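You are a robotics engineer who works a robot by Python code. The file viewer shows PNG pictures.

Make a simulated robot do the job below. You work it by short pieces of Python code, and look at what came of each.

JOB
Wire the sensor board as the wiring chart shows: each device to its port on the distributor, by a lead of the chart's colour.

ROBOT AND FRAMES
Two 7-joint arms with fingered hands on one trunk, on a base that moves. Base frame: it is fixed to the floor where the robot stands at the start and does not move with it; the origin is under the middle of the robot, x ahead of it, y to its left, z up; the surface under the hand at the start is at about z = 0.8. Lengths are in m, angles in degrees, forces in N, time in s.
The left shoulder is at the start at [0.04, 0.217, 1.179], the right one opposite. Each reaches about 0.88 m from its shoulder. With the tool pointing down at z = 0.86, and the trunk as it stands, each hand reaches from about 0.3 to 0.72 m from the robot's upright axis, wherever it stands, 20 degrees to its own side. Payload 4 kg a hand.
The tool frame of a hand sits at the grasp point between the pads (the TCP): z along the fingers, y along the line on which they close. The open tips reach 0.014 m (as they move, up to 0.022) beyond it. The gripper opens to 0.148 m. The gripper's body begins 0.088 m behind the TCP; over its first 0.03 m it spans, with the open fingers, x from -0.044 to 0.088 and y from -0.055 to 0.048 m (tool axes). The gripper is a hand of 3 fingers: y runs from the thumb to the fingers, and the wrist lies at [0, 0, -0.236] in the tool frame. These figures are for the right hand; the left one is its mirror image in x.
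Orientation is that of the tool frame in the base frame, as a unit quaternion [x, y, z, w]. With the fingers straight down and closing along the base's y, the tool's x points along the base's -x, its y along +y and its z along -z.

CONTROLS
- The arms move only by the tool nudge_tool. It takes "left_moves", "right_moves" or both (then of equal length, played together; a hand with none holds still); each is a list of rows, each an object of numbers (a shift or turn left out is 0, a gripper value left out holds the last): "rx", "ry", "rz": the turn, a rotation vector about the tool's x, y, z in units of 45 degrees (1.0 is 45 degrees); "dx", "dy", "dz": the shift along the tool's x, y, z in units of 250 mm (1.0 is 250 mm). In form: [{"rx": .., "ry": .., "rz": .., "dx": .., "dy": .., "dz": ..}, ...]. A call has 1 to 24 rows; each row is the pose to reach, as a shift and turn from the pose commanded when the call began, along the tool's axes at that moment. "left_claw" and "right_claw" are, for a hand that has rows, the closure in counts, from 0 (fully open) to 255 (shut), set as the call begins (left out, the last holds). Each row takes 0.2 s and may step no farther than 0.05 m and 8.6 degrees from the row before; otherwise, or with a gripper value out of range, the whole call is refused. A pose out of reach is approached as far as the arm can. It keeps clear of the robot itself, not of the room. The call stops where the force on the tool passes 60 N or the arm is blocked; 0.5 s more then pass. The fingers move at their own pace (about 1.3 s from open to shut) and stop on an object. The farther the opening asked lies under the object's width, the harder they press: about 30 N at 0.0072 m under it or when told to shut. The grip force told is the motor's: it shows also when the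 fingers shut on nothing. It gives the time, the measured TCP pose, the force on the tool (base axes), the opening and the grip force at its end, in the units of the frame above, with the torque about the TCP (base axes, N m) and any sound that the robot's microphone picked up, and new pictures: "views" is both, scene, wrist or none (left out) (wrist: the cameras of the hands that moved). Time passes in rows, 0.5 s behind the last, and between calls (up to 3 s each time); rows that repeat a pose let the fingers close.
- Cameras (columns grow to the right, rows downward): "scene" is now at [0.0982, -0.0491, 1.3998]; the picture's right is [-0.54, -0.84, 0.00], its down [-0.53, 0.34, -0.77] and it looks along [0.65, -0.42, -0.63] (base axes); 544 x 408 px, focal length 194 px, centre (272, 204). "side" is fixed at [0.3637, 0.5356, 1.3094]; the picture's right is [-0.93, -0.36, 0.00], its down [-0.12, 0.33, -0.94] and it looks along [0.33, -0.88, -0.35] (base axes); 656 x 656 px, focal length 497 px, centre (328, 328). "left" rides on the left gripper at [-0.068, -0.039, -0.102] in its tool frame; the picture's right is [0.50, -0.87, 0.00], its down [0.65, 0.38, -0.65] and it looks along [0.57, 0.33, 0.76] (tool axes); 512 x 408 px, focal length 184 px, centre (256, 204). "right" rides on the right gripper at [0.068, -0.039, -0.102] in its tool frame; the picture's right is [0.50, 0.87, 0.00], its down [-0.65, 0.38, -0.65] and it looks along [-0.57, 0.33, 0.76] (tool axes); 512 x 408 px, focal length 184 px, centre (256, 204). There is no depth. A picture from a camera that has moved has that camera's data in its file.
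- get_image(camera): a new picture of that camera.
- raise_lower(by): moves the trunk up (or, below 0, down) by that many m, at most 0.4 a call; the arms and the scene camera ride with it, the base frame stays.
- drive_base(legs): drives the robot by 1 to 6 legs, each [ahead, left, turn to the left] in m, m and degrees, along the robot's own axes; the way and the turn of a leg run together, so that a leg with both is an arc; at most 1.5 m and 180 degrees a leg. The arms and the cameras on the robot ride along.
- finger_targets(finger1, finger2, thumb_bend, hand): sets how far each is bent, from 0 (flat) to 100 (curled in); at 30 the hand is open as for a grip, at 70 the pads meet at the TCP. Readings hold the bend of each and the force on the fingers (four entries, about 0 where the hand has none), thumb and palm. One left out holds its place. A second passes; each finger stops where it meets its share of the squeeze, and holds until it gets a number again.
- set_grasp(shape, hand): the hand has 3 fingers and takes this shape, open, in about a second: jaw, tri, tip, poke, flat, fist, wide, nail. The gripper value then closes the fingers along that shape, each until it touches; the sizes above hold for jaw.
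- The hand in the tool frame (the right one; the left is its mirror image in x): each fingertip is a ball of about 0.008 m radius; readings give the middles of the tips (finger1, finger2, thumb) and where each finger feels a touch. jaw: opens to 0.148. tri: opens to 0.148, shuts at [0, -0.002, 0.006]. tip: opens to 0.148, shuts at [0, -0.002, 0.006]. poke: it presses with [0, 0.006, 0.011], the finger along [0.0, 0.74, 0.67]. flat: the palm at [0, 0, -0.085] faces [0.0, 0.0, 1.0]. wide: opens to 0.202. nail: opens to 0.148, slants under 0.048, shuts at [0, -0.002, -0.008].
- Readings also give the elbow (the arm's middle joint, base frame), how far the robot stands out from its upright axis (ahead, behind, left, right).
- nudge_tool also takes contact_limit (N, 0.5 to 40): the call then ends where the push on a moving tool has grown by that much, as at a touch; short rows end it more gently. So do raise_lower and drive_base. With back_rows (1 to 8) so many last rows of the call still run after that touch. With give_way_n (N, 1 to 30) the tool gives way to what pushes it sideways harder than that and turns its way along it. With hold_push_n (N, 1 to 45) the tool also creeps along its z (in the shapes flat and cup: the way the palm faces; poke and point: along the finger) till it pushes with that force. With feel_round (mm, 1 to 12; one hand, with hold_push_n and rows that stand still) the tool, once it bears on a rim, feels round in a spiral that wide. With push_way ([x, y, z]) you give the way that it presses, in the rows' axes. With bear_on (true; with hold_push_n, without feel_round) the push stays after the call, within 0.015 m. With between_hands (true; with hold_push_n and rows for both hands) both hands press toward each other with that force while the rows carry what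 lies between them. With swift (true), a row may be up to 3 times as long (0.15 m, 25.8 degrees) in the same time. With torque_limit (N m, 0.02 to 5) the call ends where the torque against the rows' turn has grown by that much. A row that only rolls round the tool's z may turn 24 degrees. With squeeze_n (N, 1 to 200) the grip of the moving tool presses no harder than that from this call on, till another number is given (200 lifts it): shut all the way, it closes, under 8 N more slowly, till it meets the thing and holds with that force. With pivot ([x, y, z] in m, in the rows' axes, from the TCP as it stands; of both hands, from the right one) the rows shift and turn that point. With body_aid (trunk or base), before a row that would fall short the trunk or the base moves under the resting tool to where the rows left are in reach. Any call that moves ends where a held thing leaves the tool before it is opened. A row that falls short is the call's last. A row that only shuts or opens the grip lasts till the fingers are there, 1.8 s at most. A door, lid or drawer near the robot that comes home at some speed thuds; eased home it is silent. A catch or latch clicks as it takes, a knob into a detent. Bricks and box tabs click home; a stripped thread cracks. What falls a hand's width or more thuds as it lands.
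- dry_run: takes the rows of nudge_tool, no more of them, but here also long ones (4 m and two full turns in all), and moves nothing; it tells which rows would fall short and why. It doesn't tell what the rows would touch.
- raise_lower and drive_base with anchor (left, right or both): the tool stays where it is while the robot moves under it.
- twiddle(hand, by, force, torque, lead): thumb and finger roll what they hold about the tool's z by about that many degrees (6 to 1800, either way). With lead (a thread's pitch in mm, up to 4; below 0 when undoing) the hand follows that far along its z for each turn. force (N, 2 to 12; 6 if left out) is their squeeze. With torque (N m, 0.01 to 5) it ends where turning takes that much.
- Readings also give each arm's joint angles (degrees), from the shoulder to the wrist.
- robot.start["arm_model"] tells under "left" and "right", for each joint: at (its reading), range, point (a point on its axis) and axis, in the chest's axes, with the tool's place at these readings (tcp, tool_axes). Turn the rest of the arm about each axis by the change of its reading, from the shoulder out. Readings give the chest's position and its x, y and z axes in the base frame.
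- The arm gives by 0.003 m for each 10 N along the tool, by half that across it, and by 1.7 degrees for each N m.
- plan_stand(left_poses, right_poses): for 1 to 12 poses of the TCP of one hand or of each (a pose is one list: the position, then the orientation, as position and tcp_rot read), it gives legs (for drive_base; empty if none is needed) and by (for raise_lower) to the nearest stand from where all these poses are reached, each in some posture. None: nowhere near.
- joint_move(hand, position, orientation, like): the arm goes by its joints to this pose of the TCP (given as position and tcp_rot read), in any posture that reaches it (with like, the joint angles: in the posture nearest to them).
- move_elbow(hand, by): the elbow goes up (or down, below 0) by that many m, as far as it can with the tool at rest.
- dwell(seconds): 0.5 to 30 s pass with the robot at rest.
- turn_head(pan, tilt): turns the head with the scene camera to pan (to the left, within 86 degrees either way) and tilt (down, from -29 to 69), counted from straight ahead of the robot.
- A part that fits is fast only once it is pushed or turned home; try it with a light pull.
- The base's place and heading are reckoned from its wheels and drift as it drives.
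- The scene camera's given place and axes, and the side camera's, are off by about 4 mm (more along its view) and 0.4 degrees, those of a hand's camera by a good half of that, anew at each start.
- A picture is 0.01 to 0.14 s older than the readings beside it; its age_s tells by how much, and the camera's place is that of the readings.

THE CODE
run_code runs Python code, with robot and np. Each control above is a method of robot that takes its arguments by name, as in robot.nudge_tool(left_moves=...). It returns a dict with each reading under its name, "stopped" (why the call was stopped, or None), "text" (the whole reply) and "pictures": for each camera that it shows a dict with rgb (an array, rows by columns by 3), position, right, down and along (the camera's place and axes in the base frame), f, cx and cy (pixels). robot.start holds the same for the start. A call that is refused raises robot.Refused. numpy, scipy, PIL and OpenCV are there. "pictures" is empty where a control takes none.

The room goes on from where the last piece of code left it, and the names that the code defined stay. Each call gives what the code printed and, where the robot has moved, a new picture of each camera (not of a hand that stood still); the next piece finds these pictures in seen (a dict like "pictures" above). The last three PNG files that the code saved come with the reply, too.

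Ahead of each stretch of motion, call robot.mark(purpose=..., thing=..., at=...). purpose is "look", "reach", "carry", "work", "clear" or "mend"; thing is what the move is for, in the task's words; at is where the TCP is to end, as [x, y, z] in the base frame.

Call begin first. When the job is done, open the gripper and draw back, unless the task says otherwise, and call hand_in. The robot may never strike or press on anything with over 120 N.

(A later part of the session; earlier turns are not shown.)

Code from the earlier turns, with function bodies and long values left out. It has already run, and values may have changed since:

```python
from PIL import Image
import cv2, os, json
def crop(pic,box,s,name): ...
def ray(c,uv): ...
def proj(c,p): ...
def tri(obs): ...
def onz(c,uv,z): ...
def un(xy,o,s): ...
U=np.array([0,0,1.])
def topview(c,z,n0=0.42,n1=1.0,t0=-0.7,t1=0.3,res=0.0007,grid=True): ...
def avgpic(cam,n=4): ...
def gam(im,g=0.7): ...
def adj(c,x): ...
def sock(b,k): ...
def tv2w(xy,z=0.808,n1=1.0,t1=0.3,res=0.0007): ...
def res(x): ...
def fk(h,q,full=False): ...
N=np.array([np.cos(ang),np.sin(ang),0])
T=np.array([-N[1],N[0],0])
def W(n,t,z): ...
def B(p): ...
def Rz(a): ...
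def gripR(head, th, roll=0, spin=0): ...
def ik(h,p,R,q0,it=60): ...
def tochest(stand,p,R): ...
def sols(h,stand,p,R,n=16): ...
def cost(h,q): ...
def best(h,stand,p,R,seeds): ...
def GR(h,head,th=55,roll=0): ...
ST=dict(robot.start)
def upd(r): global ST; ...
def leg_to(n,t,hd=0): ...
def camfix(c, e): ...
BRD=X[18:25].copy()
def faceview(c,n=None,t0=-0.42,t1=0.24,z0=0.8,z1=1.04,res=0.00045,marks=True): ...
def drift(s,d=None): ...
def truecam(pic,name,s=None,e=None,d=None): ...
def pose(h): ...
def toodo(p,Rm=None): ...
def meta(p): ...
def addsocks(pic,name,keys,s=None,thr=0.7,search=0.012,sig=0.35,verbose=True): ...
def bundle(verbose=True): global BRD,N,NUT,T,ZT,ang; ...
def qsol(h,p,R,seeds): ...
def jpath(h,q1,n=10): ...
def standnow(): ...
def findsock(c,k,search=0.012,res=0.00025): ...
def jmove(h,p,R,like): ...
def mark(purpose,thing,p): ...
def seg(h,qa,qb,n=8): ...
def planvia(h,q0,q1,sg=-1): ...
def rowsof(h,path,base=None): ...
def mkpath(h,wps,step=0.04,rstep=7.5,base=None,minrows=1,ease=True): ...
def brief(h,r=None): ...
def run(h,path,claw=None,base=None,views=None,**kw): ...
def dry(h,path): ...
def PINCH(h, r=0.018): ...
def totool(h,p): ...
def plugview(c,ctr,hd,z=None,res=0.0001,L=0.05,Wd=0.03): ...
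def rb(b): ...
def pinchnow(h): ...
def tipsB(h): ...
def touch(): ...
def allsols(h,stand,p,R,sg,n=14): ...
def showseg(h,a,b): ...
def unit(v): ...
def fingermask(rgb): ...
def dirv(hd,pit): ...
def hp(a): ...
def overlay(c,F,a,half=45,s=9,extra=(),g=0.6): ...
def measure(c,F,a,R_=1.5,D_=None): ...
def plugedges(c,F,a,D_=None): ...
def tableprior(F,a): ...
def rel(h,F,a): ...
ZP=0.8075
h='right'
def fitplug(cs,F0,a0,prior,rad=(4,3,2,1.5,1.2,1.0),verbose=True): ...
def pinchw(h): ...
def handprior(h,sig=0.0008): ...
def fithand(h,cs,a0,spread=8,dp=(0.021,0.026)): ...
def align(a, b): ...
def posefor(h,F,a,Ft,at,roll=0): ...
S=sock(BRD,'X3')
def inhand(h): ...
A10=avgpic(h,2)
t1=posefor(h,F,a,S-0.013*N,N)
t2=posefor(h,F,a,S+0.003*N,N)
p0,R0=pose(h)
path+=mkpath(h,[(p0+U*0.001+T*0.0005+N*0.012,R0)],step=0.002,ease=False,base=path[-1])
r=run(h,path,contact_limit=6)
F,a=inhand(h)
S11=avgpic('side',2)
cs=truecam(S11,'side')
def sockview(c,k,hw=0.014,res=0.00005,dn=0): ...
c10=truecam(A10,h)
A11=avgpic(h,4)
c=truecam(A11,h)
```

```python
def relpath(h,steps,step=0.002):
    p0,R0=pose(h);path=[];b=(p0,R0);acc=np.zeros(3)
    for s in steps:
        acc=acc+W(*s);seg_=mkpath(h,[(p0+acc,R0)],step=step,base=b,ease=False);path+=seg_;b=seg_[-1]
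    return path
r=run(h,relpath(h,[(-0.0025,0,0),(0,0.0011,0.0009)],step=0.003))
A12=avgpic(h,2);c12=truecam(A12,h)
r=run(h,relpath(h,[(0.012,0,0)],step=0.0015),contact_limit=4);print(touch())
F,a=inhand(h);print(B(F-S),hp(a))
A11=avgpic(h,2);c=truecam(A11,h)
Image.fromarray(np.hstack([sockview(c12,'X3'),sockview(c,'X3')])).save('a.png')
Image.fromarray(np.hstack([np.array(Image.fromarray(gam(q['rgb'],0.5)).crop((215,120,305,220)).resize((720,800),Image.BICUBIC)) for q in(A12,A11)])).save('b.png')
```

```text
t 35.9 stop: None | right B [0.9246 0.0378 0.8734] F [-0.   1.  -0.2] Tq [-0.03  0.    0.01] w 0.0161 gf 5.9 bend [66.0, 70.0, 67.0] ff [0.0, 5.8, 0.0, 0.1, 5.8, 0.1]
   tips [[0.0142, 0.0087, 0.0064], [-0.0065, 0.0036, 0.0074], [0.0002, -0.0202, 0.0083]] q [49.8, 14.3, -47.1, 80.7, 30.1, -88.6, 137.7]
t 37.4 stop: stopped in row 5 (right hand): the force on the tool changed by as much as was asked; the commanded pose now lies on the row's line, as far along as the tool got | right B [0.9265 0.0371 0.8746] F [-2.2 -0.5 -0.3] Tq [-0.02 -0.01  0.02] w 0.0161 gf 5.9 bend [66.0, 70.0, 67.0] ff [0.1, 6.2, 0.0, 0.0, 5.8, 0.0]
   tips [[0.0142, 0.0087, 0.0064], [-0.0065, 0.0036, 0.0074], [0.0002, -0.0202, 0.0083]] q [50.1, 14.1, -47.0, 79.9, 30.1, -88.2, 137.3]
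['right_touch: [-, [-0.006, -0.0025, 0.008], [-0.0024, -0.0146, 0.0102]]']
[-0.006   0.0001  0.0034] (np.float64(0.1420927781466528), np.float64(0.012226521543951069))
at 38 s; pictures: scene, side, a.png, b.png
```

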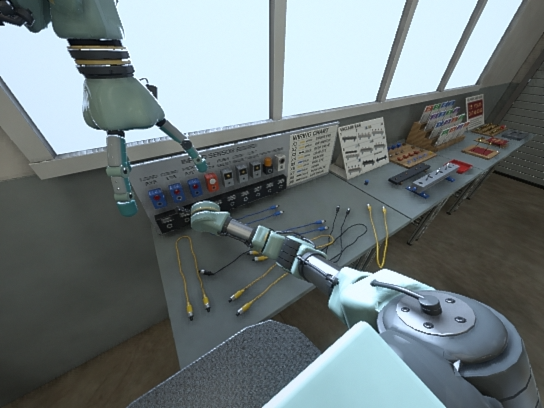

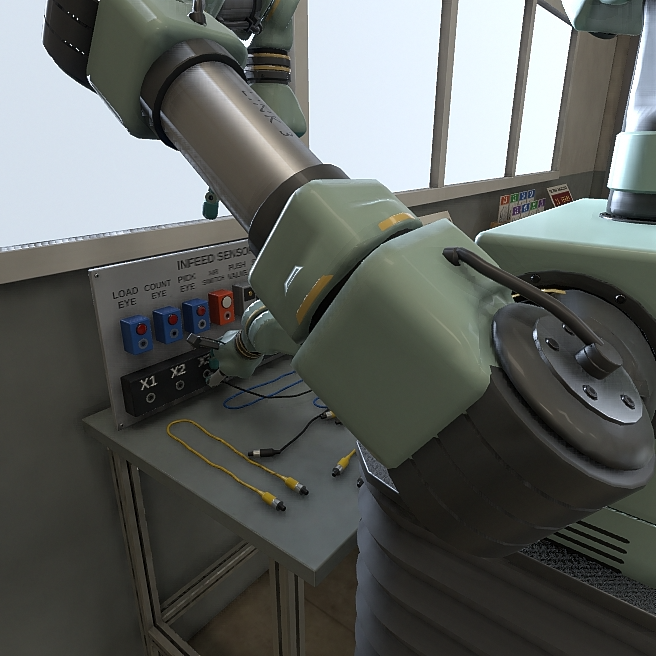

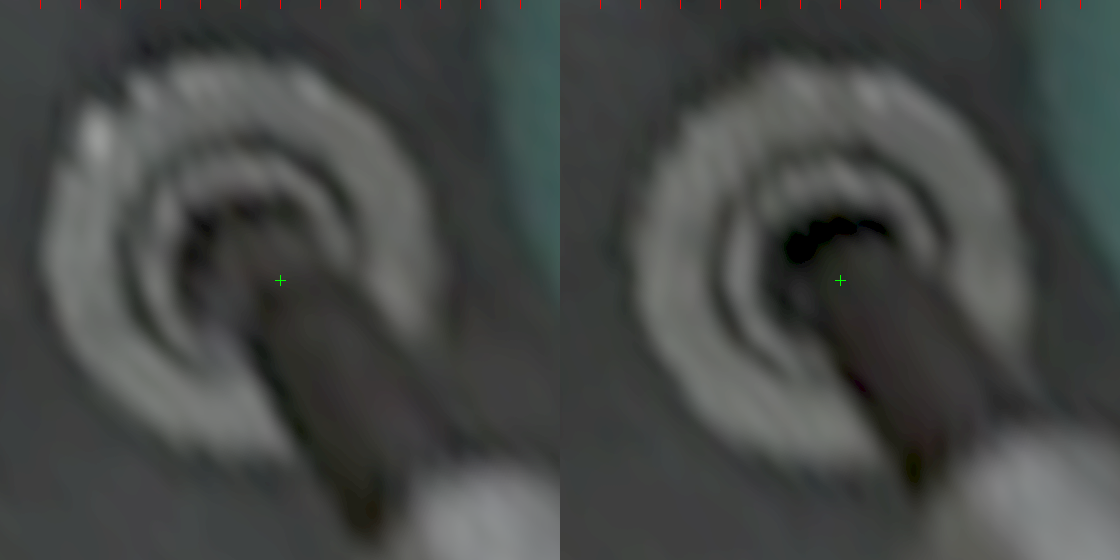

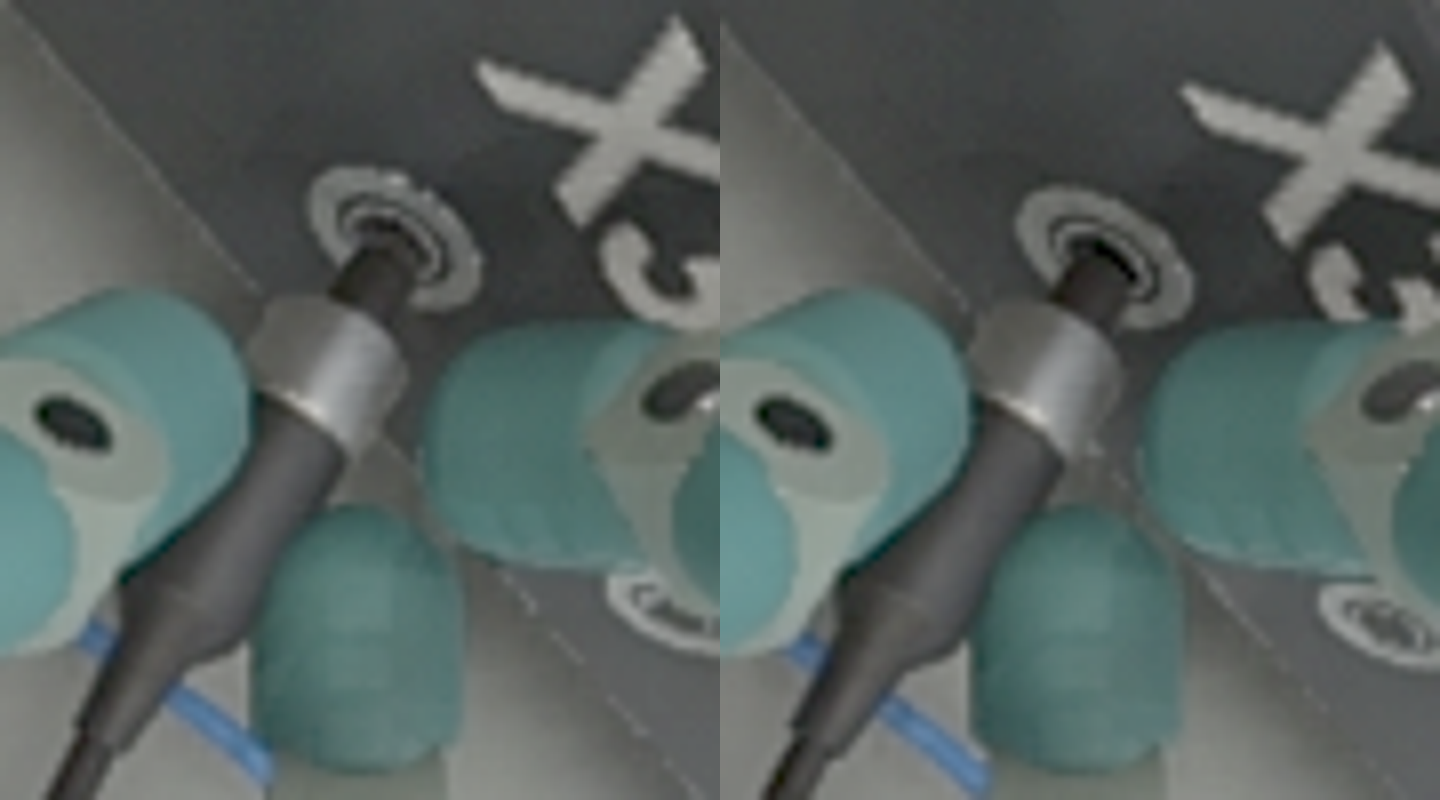

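```python
mark('work','black plug into X3',pose(h)[0]+0.01*N)
r=run(h,relpath(h,[(-0.004,0,0)],step=0.004))
r=upd(robot.finger_targets(finger2=72.5,thumb_bend=70,hand=h));brief(h);print(touch())
t=np.array(ST[h+'_fingertips']);print(np.linalg.norm(t[1]-t[2]))
A12=avgpic(h,2);c=truecam(A12,h)
F,a=fithand(h,c,N,dp=(0.016,0.020));print(rel(h,F,a),B(F-S))
Image.fromarray(overlay(c,F,a,48,9,[S])).save('a.png')
```

```text
t 38.5 stop: None | right B [0.9233 0.0367 0.8737] F [ 0.4 -0.2 -0.9] Tq [0.01 0.   0.01] w 0.0161 gf 5.7 bend [66.0, 70.0, 67.0] ff [0.1, 5.8, 0.0, 0.0, 5.8, 0.1]
   tips [[0.0142, 0.0087, 0.0064], [-0.0065, 0.0036, 0.0074], [0.0002, -0.0202, 0.0083]] q [49.5, 14.3, -46.8, 81.1, 30.1, -89.0, 137.6]
t 39.9 stop: None | right B [0.923  0.0368 0.8738] F [-0.3 -0.7  0.4] Tq [-0.01 -0.   -0.01] w 0.0044 gf 0.1 bend [66.0, 70.0, 71.0] ff [0.0, 0.0, 0.1, 0.1, 0.0, 0.1]
   tips [[0.0142, 0.0087, 0.0064], [-0.0122, -0.0015, 0.0034], [-0.0001, -0.0059, 0.005]] q [49.5, 14.3, -46.8, 81.1, 30.1, -89.1, 137.6]
[]
0.012974205177967551
fit F [0.9508 0.0314 0.8621] hd -11.5 pit -5.3 k 0.93 score 2.4/57 sd [2.2 3.4 3.4] [3.8 6.2] prior [-0.1  0.2 -0.8  1.4  0.1]
[[-14.7   0.1  19.4]
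 [-32.4  -5.3  -2.2]
 [-27.    4.9   3.7]] [-0.008  -0.011   0.0013]
at 40 s; pictures: scene, right, side, a.png
```

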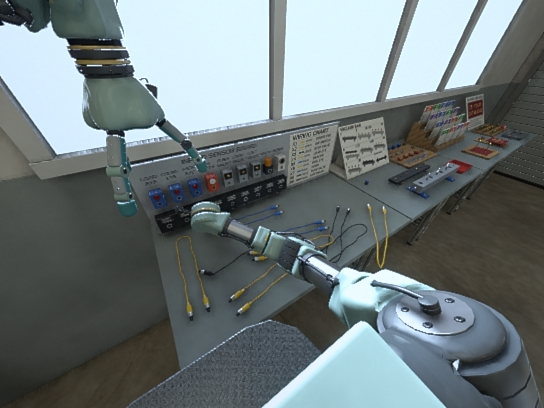

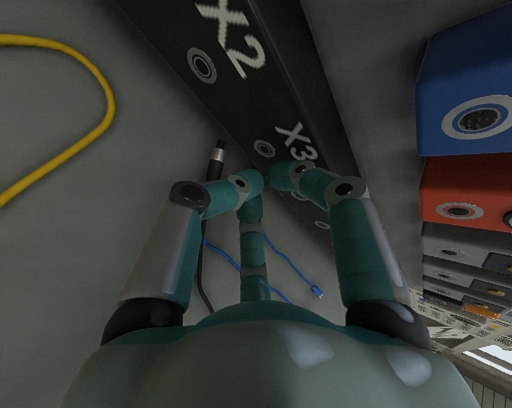

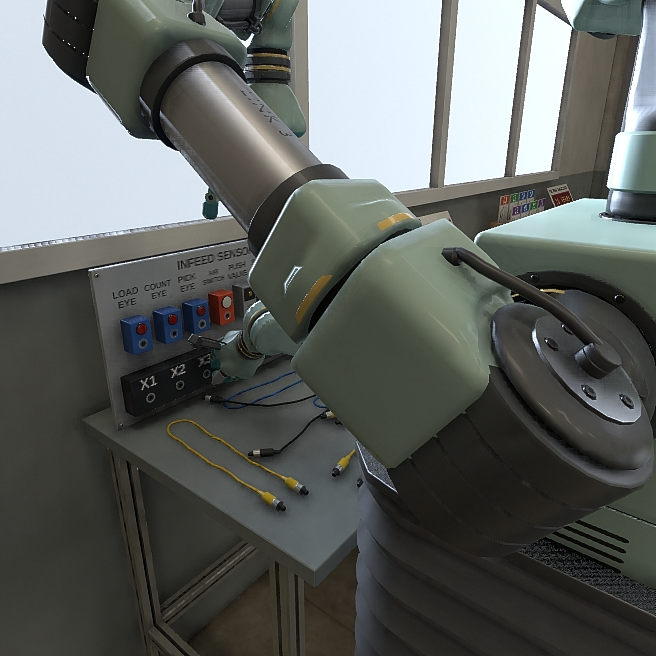

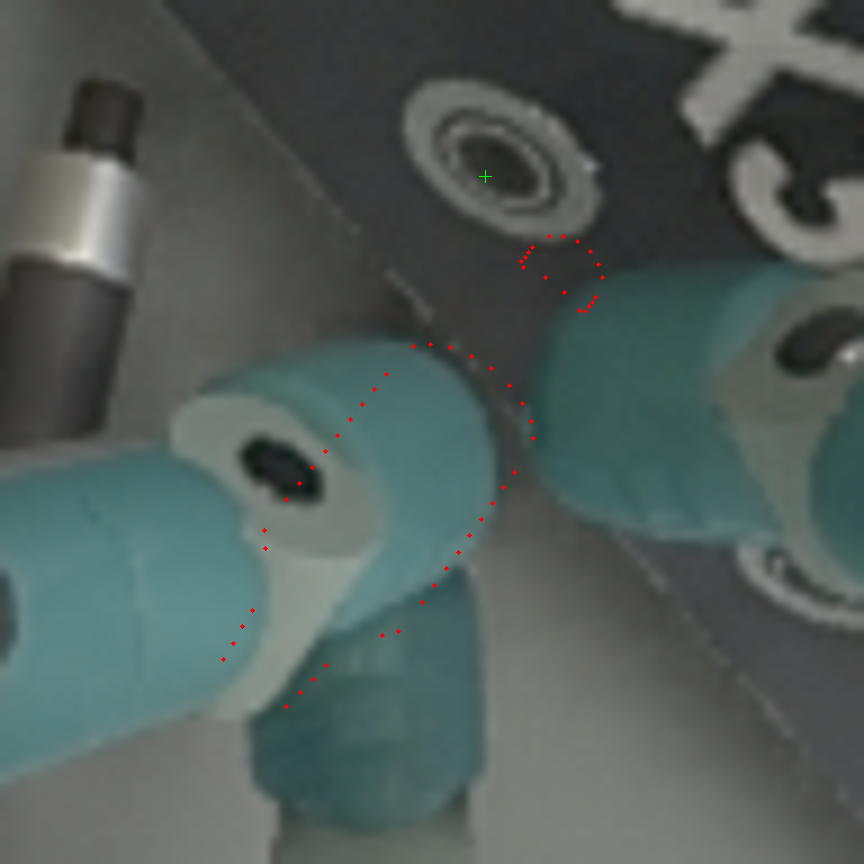

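```python
def tv(name,pic=None,n0=0.45,n1=1.0,t0=-0.45,t1=0.28,res=0.0006):
    pic=pic or avgpic(name,2);return gam(topview(truecam(pic,name),ZP,n0,n1,t0,t1,res),0.8)
Image.fromarray(tv('scene')).save('a.png')
Image.fromarray(tv('left')).save('b.png')
c=truecam(A12,h)
p=onz(c,(218,155),ZP);p2=onz(c,(208,200),ZP);print(B(p),hp(unit(p-p2)))
F,a,_=fitplug(c,p+0.003*unit(p-p2),unit(p-p2),tableprior)
Image.fromarray(overlay(c,F,a,48,7)).save('c.png')
```

```text
[0.9532 0.0494 0.8075] (np.float64(22.308774936262534), np.float64(0.0))
fit F [0.9575 0.0509 0.8077] hd 22.7 pit 0.3 k 0.98 score 40.5/53 sd [0.3 0.4 0.8] [0.8 1. ] prior [0.3 0.3 0.7]
at 40 s; pictures: a.png, b.png, c.png
```

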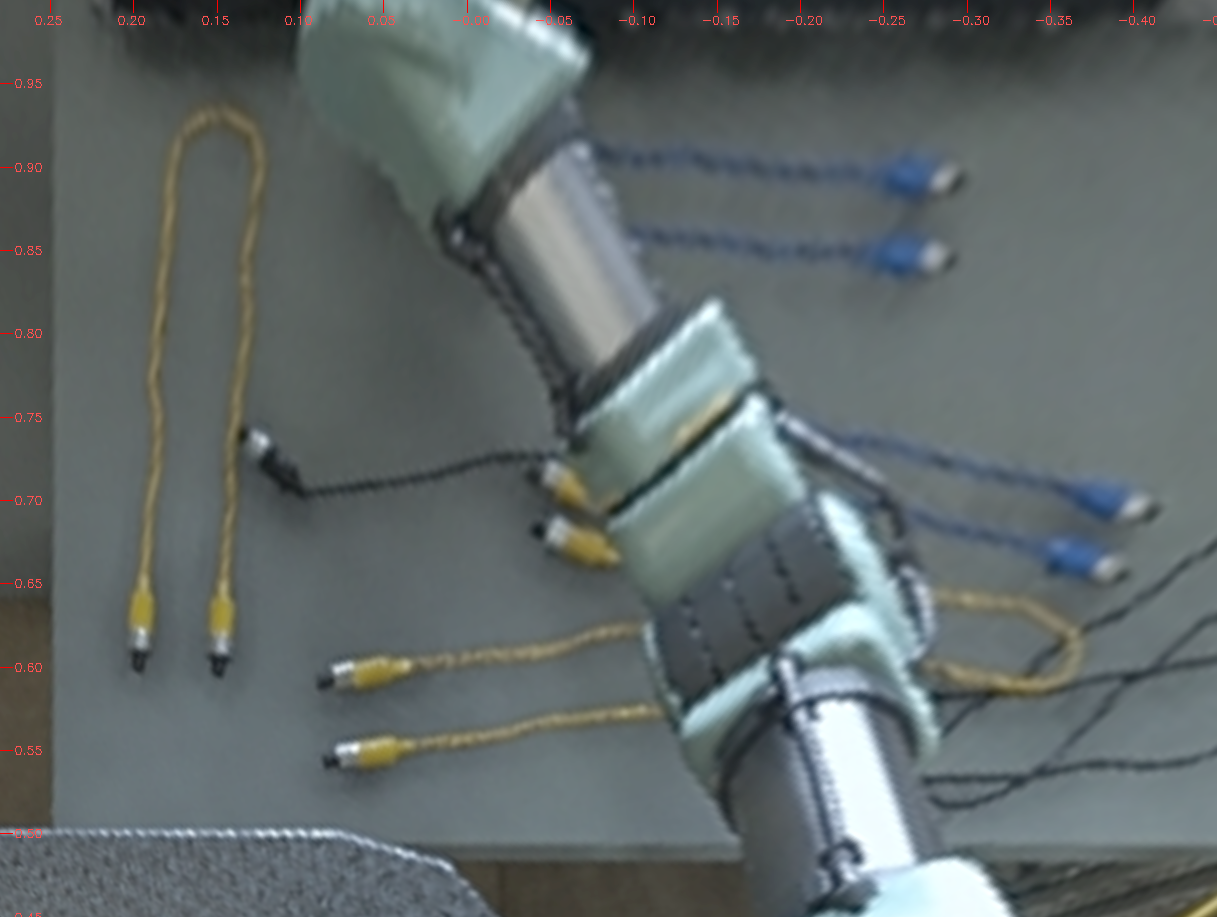

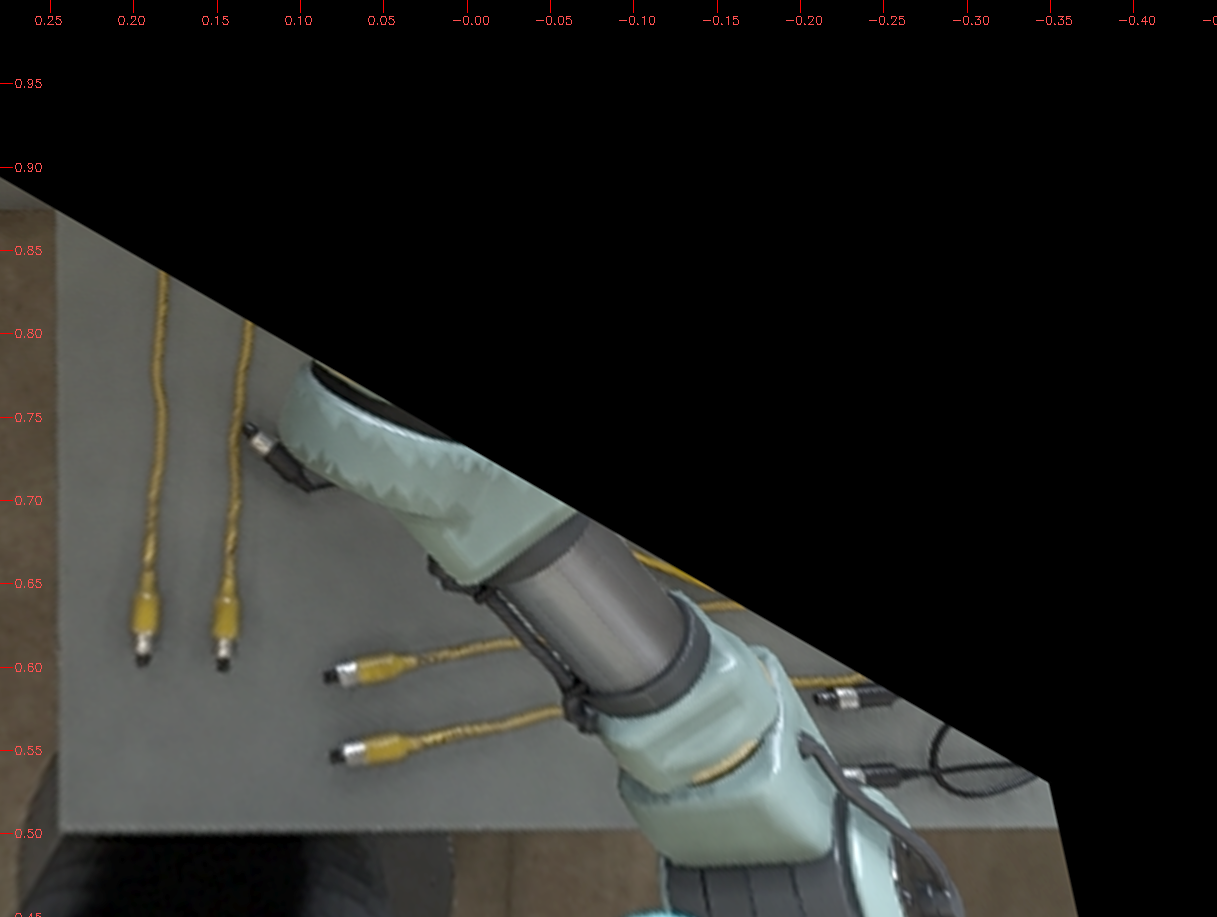

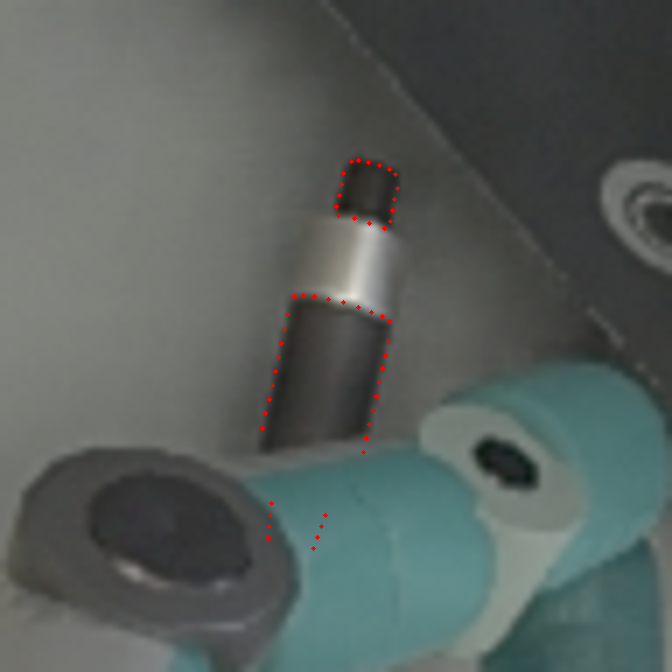

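```python
c=truecam(A12,h);p0,R0=pose(h)
for nm,uv in[('f1 mid',(343,189)),('f1 dist',(301,170)),('th mid',(189,192)),('th dist',(241,184))]:
    o,dd=ray(c,uv);o=totool(h,o);dd=R0.T@dd
    rad=np.array([.866,.5,0]) if 'f1' in nm else np.array([0,-1.,0]);tan=np.array([.5,-.866,0]) if 'f1' in nm else np.array([1.,0,0])
    q2=o+dd*(0.0078-o@tan)/(dd@tan);print(nm,round(q2@rad,4),round(q2[2],4))
def handspheres(h,bends):
    sx=1 if h=='right' else -1;out=[]
    for b,az in zip(bends,(30,150,-90)):
        d=np.array([sx*np.cos(np.radians(az)),np.sin(np.radians(az)),0]);z=np.array([0,0,1.])
        J=[(0.036,-0.088),(np.interp(b,[30,59,70],[0.066,0.0567,0.046]),np.interp(b,[30,59,70],[-0.046,-0.042,-0.039])),(np.interp(b,[30,59,70],[0.078,0.0375,0.021]),np.interp(b,[30,59,70],[-0.015,-0.0135,-0.011])),(rb(b),0.006)]
        for (a0,a1,r_) in((J[0],J[1],0.0115),(J[1],J[2],0.010),(J[2],J[3],0.009)):
            for u in np.linspace(0,1,4):out.append(np.r_[d*(a0[0]+(a1[0]-a0[0])*u)+z*(a0[1]+(a1[1]-a0[1])*u),r_])
        out.append(np.r_[d*0.033+z*-0.1,0.02])
    out+=[np.r_[0,0,-0.12,0.042],np.r_[0,0,-0.17,0.034],np.r_[0,0,-0.236,0.055],np.r_[sx*0.075,-0.043,-0.112,0.017]]
    return np.array(out)
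def clear(h,p,R,bends=(70,70,59)):
    s=handspheres(h,bends);b=B(p+s[:,:3]@R.T);r_=s[:,3]
    def box(lo,hi):return (np.linalg.norm(np.maximum(0,np.maximum(np.array(lo)-b,b-np.array(hi))),axis=1)-r_)
    f=BRD[1];d1=box((f,-0.385,0.836),(1.1,0.21,0.906));d2=box((f-0.004,-0.38,0.953),(1.1,0.2,1.03));d3=box((f+0.036,-0.66,0.8),(1.1,0.235,1.11))
    tb=b[:,2]-r_-0.8;nt=np.array([i not in(10,11,23,24,36,37) for i in range(len(s))])
    return dict(dist=round(float(d1.min())*1e3,1),dev=round(float(d2.min())*1e3,1),plate=round(float(d3.min())*1e3,1),table=round(float(tb[nt].min())*1e3,1))
def JR(h,hd,th=38,rho=7):
    sg=1 if h=='right' else -1
    return gripR(hd,th,-sg*rho,-sg*90)
JP=np.array([0,-0.0095,0.006])
for hd_,th_ in((22,38),(22,44),(12,40)):
    R=JR(h,hd_,th_);pin=F-0.0235*a;p=pin+U*0.004-R@JP
    print(hd_,th_,clear(h,p,R),B(p+np.array([[.007,.004,.006],[-.007,.004,.006],[0,-.028,.006]])@R.T)[:,2],qsol(h,p,R,[ST['right_joint angles']]))
for k in('X1','X3','X6','LOAD'):
  for th_ in(35,40):
    R=JR(h,0,th_);p=sock(BRD,k)-0.022*N+U*0.003-R@JP;print(k,th_,clear(h,p,R,(70,70,64)),qsol(h,p,R,[ST['right_joint angles']]))
```

```text
f1 mid 0.0479 -0.0378
f1 dist 0.0338 -0.0094
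th mid 0.0415 -0.0356
th dist 0.0162 -0.0109
22 38 {'dist': -1.3, 'dev': 33.9, 'plate': 34.7, 'table': 4.8} [0.8175 0.8089 0.8093] (np.float64(39.67323795341552), array([ 53.6775,  16.6732, -45.8682,  63.4546,  53.0998, -71.7403, 117.0994]))
22 44 {'dist': 4.5, 'dev': 47.4, 'plate': 40.5, 'table': 2.9} [0.818  0.8084 0.8093] (np.float64(42.64917817449697), array([ 51.126 ,  19.6492, -47.796 ,  67.8448,  49.2375, -63.5327, 117.7373]))
12 40 {'dist': 4.7, 'dev': 31.0, 'plate': 40.7, 'table': 4.2} [0.8177 0.8088 0.8093] (np.float64(37.21336000159623), array([ 51.046 ,  14.2134, -43.3459,  66.4195,  42.8765, -75.8446, 130.8096]))
X1 35 {'dist': 6.3, 'dev': 15.6, 'plate': 39.7, 'table': 58.0} (np.float64(14.536675117324858), array([ 61.0081,  -8.4633, -40.087 ,  48.8668,  33.7308, -92.7742, 151.604 ]))
X1 40 {'dist': 7.7, 'dev': 18.9, 'plate': 43.7, 'table': 56.4} (np.float64(16.423748106627002), array([ 57.5128,  -6.5763, -41.5865,  55.5368,  29.6777, -90.9722, 153.1161]))
X3 35 {'dist': 6.3, 'dev': 7.2, 'plate': 39.7, 'table': 58.0} (np.float64(26.729559802306312), array([ 55.5726,   7.1041, -35.6112,  64.9418,  42.2795, -97.4652, 145.2704]))
X3 40 {'dist': 7.7, 'dev': 18.9, 'plate': 43.7, 'table': 56.4} (np.float64(25.934981702111003), array([ 52.6868,   9.0352, -37.0131,  70.2032,  38.4744, -93.4641, 146.065 ]))
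X6 35 {'dist': 6.3, 'dev': 7.2, 'plate': 39.7, 'table': 58.0} (np.float64(44.6971126548635), array([ 55.0316,  27.0938, -32.9828,  63.9748,  54.4615, -86.3494, 127.3029]))
X6 40 {'dist': 7.7, 'dev': 18.9, 'plate': 43.7, 'table': 56.4} (np.float64(43.764839545214755), array([ 51.9356,  29.4285, -33.9517,  69.0155,  51.525 , -80.581 , 128.2352]))
LOAD 35 {'dist': 60.6, 'dev': 1.3, 'plate': 39.6, 'table': 167.4} (np.float64(13.174987026473818), array([  68.2776,   -9.825 ,  -33.4316,   54.6047,   41.3492, -110.2616,  154.5355]))
LOAD 40 {'dist': 60.6, 'dev': 3.6, 'plate': 43.6, 'table': 165.8} (np.float64(14.85009392585292), array([  64.6299,   -8.1499,  -34.9864,   61.7783,   37.9929, -108.5569,  155.1155]))
at 40 s; pictures: none, as the robot has not moved
```

```python
def handspheres(h,bends):
    sx=1 if h=='right' else -1;out=[]
    for i,(b,az) in enumerate(zip(bends,(30,150,-90))):
        d=np.array([sx*np.cos(np.radians(az)),np.sin(np.radians(az)),0]);z=np.array([0,0,1.]);I=lambda v:np.interp(b,[30,59,70],v)
        J=[(0.036,-0.088),(I([0.066,0.056,0.044]),I([-0.046,-0.041,-0.037])),(I([0.078,0.042,0.026] if i<2 else [0.078,0.0375,0.018]),I([-0.015,-0.012,-0.009])),(rb(b),0.006)]
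        for (a0,a1,r_) in((J[0],J[1],0.0115),(J[1],J[2],0.010),(J[2],J[3],0.009)):
            for u in np.linspace(0,1,4):out.append(np.r_[d*(a0[0]+(a1[0]-a0[0])*u)+z*(a0[1]+(a1[1]-a0[1])*u),r_])
        out.append(np.r_[d*0.033+z*-0.1,0.02])
    out+=[np.r_[0,0,-0.12,0.042],np.r_[0,0,-0.17,0.034],np.r_[0,0,-0.236,0.055],np.r_[sx*0.075,-0.043,-0.112,0.017]]
    return np.array(out)
def minclear(h,path,bends=(70,70,59)):
    cs=[clear(h,p,R,bends) for p,R in path];return {k:min(c[k] for c in cs) for k in cs[0]}
FK1,aK1=F.copy(),a.copy()
mark('mend','black lead, dropped plug',F-0.024*a+U*0.008)
r=upd(robot.finger_targets(finger1=70,finger2=70,thumb_bend=58,hand=h));brief(h)
R=JR(h,13,40);pin=F-0.0245*a;pg=pin+U*0.004-R@JP
p0,R0=pose(h)
path=mkpath(h,[(pg+U*0.04-N*0.012,R),(pg+U*0.014-N*0.002,R)],step=0.015,rstep=6);print(len(path),minclear(h,path),clear(h,pg,R))
r=run(h,path)
A13=avgpic(h,2);c=truecam(A13,h)
F,a,_=fitplug(c,FK1,aK1,tableprior);print(rel(h,F,a))
Image.fromarray(overlay(c,F,a,60,7)).save('a.png')
```

```text
t 40.8 stop: None | right B [0.923  0.0368 0.8738] F [-0.4 -0.2 -1. ] Tq [-0.01 -0.01  0.02] w 0.0215 gf 0.2 bend [70.0, 69.0, 57.0] ff [0.0, 0.0, 0.1, 0.0, 0.1, 0.0]
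   tips [[0.0063, 0.0036, 0.0061], [-0.0085, 0.0043, 0.007], [0.0006, -0.0317, 0.0063]] q [49.5, 14.3, -46.8, 81.1, 30.1, -89.1, 137.6]
6 {'dist': 4.2, 'dev': 27.8, 'plate': 40.2, 'table': 15.3} {'dist': 2.2, 'dev': 32.7, 'plate': 38.2, 'table': 1.3}
t 42.5 stop: None | right B [0.9322 0.033  0.8307] F [0.1 1.  0.3] Tq [-0.03  0.01  0.03] w 0.0215 gf 0.0 bend [70.0, 69.0, 57.0] ff [0.0, 0.0, 0.0, 0.0, 0.0, 0.1]
   tips [[0.0063, 0.0036, 0.0061], [-0.0085, 0.0043, 0.007], [0.0006, -0.0317, 0.0063]] q [50.3, 14.1, -40.3, 70.4, 43.8, -80.8, 130.4]
fit F [0.957  0.0513 0.8077] hd 22.2 pit 0.0 k 0.95 score 38.0/53 sd [0.3 0.3 0.8] [0.5 1.1] prior [0.2 0.  0.4]
[[-21.8 -12.6  22.9]
 [-32.8 -12.8  12.9]
 [-20.4  22.2  14.6]]
at 42 s; pictures: scene, right, side, a.png
```

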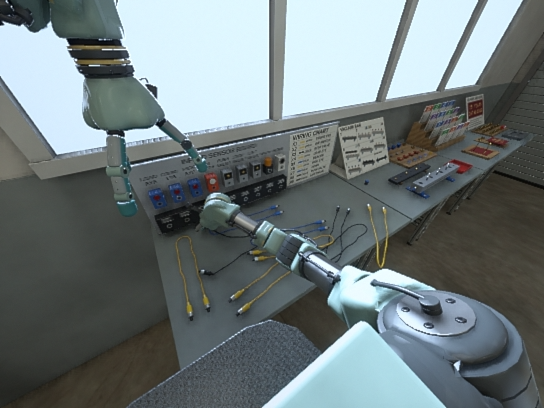

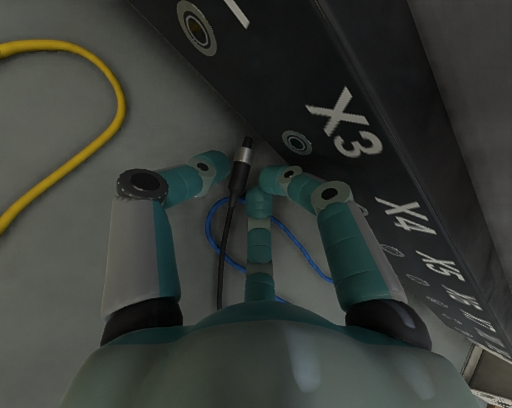

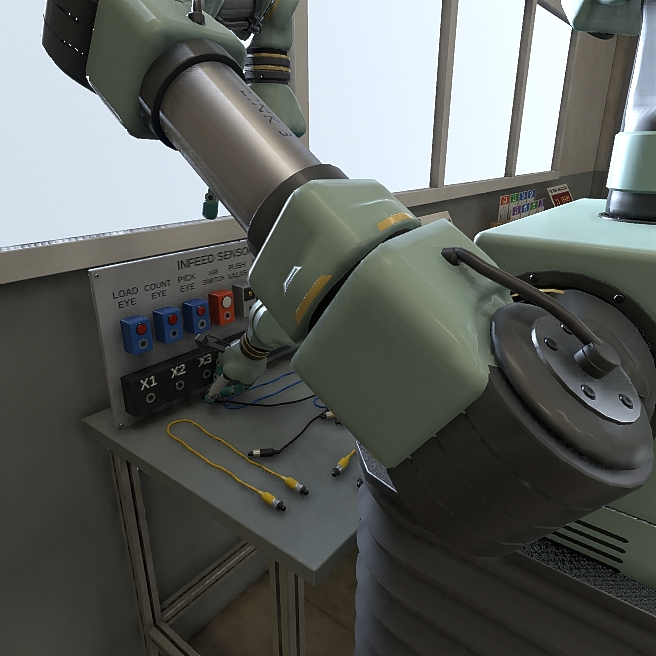

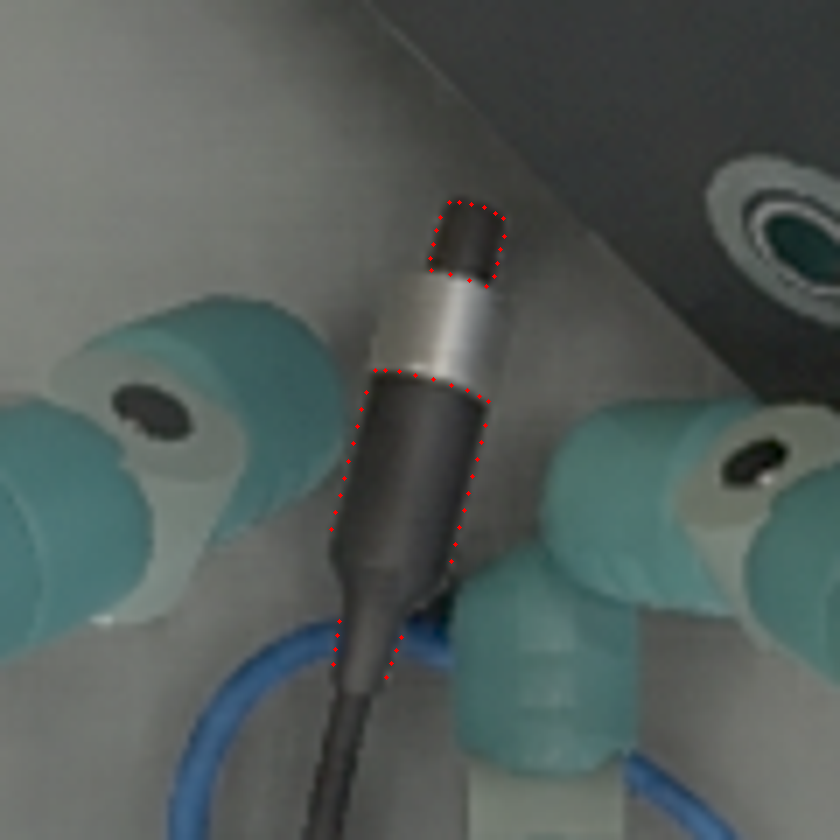

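```python
def place(h,F,a,R,s=-0.0275,lat=0.0158,up=0.002):
    # put the low finger's tip at s along the plug, lat to the fingers' side, up over the axis
    sg=1 if h=='right' else -1;l=unit(np.cross(U,a));t=np.array(ST[h+'_fingertips'][1])
    return F+s*a-sg*lat*l+U*up-R@t
R=JR(h,13,41,10);pg=place(h,F,a,R,-0.0285);print(clear(h,pg,R))
r=run(h,mkpath(h,[(pg+U*0.005,R),(pg,R)],step=0.005,ease=False),contact_limit=3);print(rel(h,F,a),touch())
```

```text
{'dist': -1.0, 'dev': 32.9, 'plate': 35.0, 'table': 4.0}
t 43.5 stop: None | right B [0.9364 0.0322 0.8197] F [ 0.5 -0.3  0.3] Tq [ 0.03 -0.    0.02] w 0.0214 gf 0.0 bend [70.0, 69.0, 57.0] ff [0.0, 0.1, 0.0, 0.1, 0.5, 0.0]
   tips [[0.0063, 0.0036, 0.0061], [-0.0085, 0.0043, 0.007], [0.0006, -0.0317, 0.0063]] q [49.7, 13.7, -41.8, 68.8, 39.6, -77.0, 129.1]
[[-18.2 -14.8  12.2]
 [-29.  -15.6   2.1]
 [-17.   19.5   2.4]] ['right_touch: [-, -, [-0.0048, -0.0342, 0.0156]]']
at 43 s; pictures: scene, right, side
```

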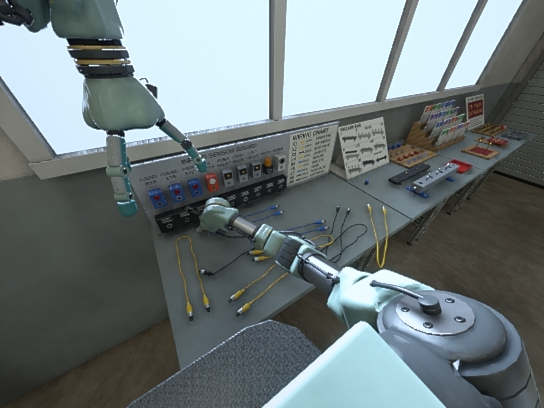

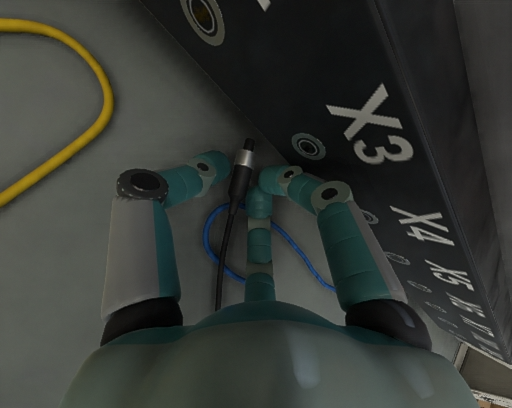

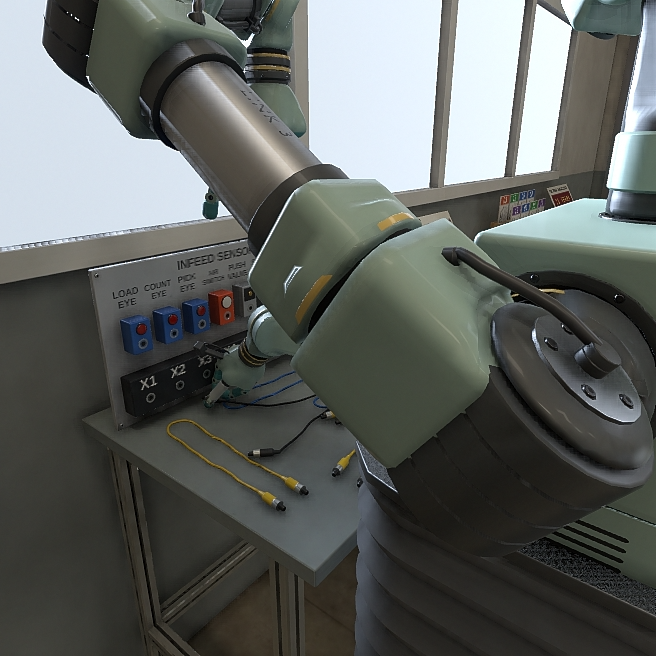

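```python
r=upd(robot.finger_targets(thumb_bend=70,hand=h));brief(h);print(rel(h,F,a),touch())
A13=avgpic(h,2);c=truecam(A13,h)
F1,a1,_=fitplug(c,F,a,lambda F,a:np.array([(F[2]-ZP)/0.002,a[2]/0.08]),rad=(6,4,3,2,1.2,1));print(rel(h,F1,a1))
Image.fromarray(overlay(c,F1,a1,60,7)).save('a.png')
```

```text
t 44.8 stop: None | right B [0.9368 0.0313 0.8209] F [ 0.9 -1.   4.8] Tq [-0.06 -0.05  0.04] w 0.0001 gf 14.6 bend [70.0, 64.0, 69.0] ff [3.2, 14.9, 0.0, 0.0, 11.6, 0.0]
   tips [[0.008, 0.0034, 0.0062], [-0.0138, 0.0105, 0.0089], [-0.0002, -0.0092, 0.0065]] q [49.9, 13.5, -41.7, 68.6, 39.2, -77.3, 129.5]
[[-16.8 -15.7  14.5]
 [-32.8 -23.1  -0.5]
 [-20.8  -3.5   6.7]] ['right_touch: [[0.0051, 0.0024, 0.0142], [-0.0122, 0.0061, 0.011], [-0.0035, -0.0057, 0.0085]]']
fit F [0.964  0.0375 0.8074] hd -13.9 pit -0.2 k 0.91 score 6.5/57 sd [0.9 1.  1.8] [1.7 4.3] prior [-0.1 -0.1 -0.2]
[[-14.5 -11.   14.7]
 [-23.  -26.3  -0.3]
 [-24.9  -3.4   6.9]]
at 45 s; pictures: scene, right, side, a.png
```

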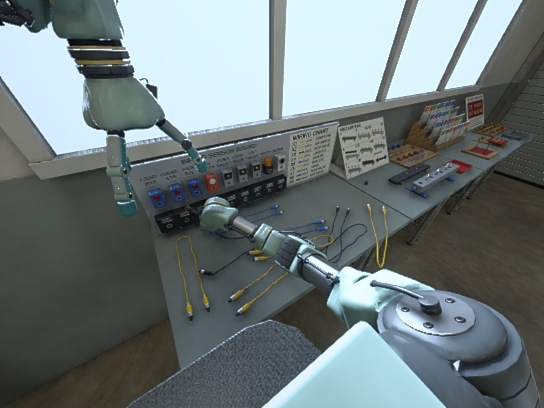

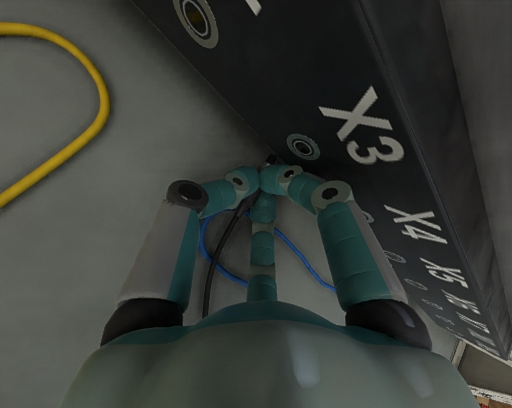

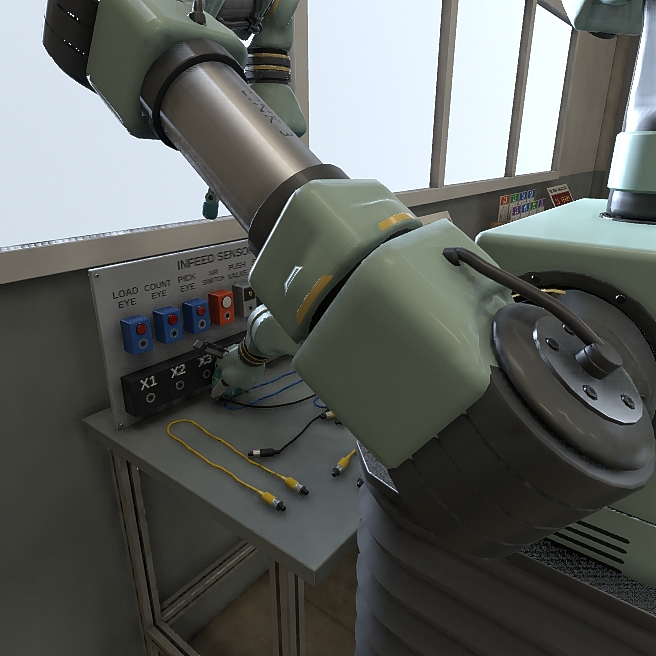

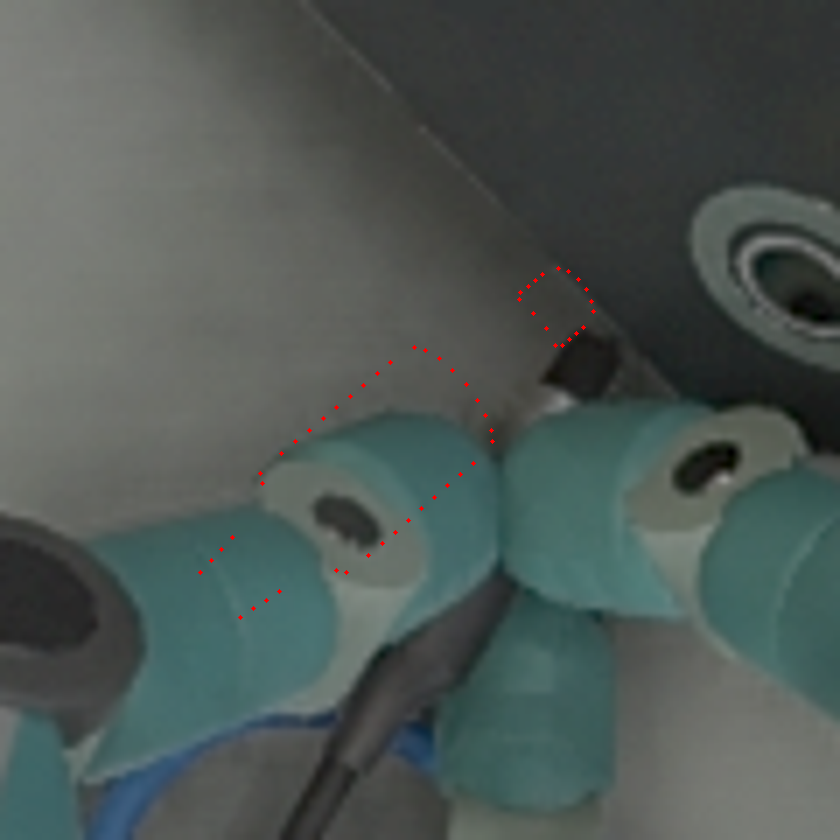

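```python
mark('carry','black lead, first plug to X3',S-0.04*N)
r=run(h,relpath(h,[(-0.004,0,0.008),(-0.022,0,0.012)],step=0.008));print(touch())
t=np.array(ST[h+'_fingertips']);print(np.linalg.norm(t[1]-t[2]))
A13=avgpic(h,2);c=truecam(A13,h);S13=avgpic('side',3);cs=truecam(S13,'side')
out=[]
for h_ in(-15,0,15):
    F,a=fithand(h,c,dirv(h_,-8),dp=(0.018,0.023));print(rel(h,F,a));out.append((F,a))
Image.fromarray(np.hstack([overlay(c,F,a,48,7),overlay(cs,F,a,24,14)])).save('a.png')
```

```text
t 46.4 stop: stopped in row 6 (right hand): the held thing left the tool; the commanded pose is now the measured one | right B [0.922  0.0318 0.8329] F [ 0.9 -0.3 -0.4] Tq [-0.04 -0.04 -0.01] w 0.0001 gf 0.1 bend [68.0, 73.0, 71.0] ff [0.1, 0.1, 0.1, 0.1, 0.1, 0.0]
   tips [[0.0088, 0.0055, 0.0068], [-0.01, -0.0159, 0.0019], [0.0, -0.0041, 0.0044]] q [48.9, 15.1, -41.6, 74.9, 41.5, -82.9, 132.9]
[]
0.015668120499919575
fit F [0.93   0.0603 0.8317] hd 61.3 pit 16.4 k 0.92 score 0.4/49 sd [ 2.9  7.4 13.5] [18.2 29.9] prior [ 0.  0. -0. -0.  0.]
[[-23.6 -18.4   9.9]
 [-24.1   7.6  -2.7]
 [-24.1  -6.4   4.3]]
fit F [0.9246 0.0336 0.8027] hd -48.8 pit -68.9 k 0.92 score 3.0/49 sd [0.7 1.9 5.8] [5.4 2.9] prior [-0.  -0.   0.  -0.3  0. ]
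[[-26.2   4.1  20.3]
 [-24.   -2.   -7.8]
 [-25.2   1.    7.5]]
fit F [0.9298 0.0605 0.8314] hd 62.1 pit 15.9 k 0.92 score 1.0/49 sd [ 1.7  5.1 13.2] [12.  28.8] prior [ 0.   0.  -0.  -0.1  0. ]
[[-24.  -18.4  10. ]
 [-24.1   7.6  -2.7]
 [-24.3  -6.4   4.3]]
at 46 s; pictures: scene, right, side, a.png
```

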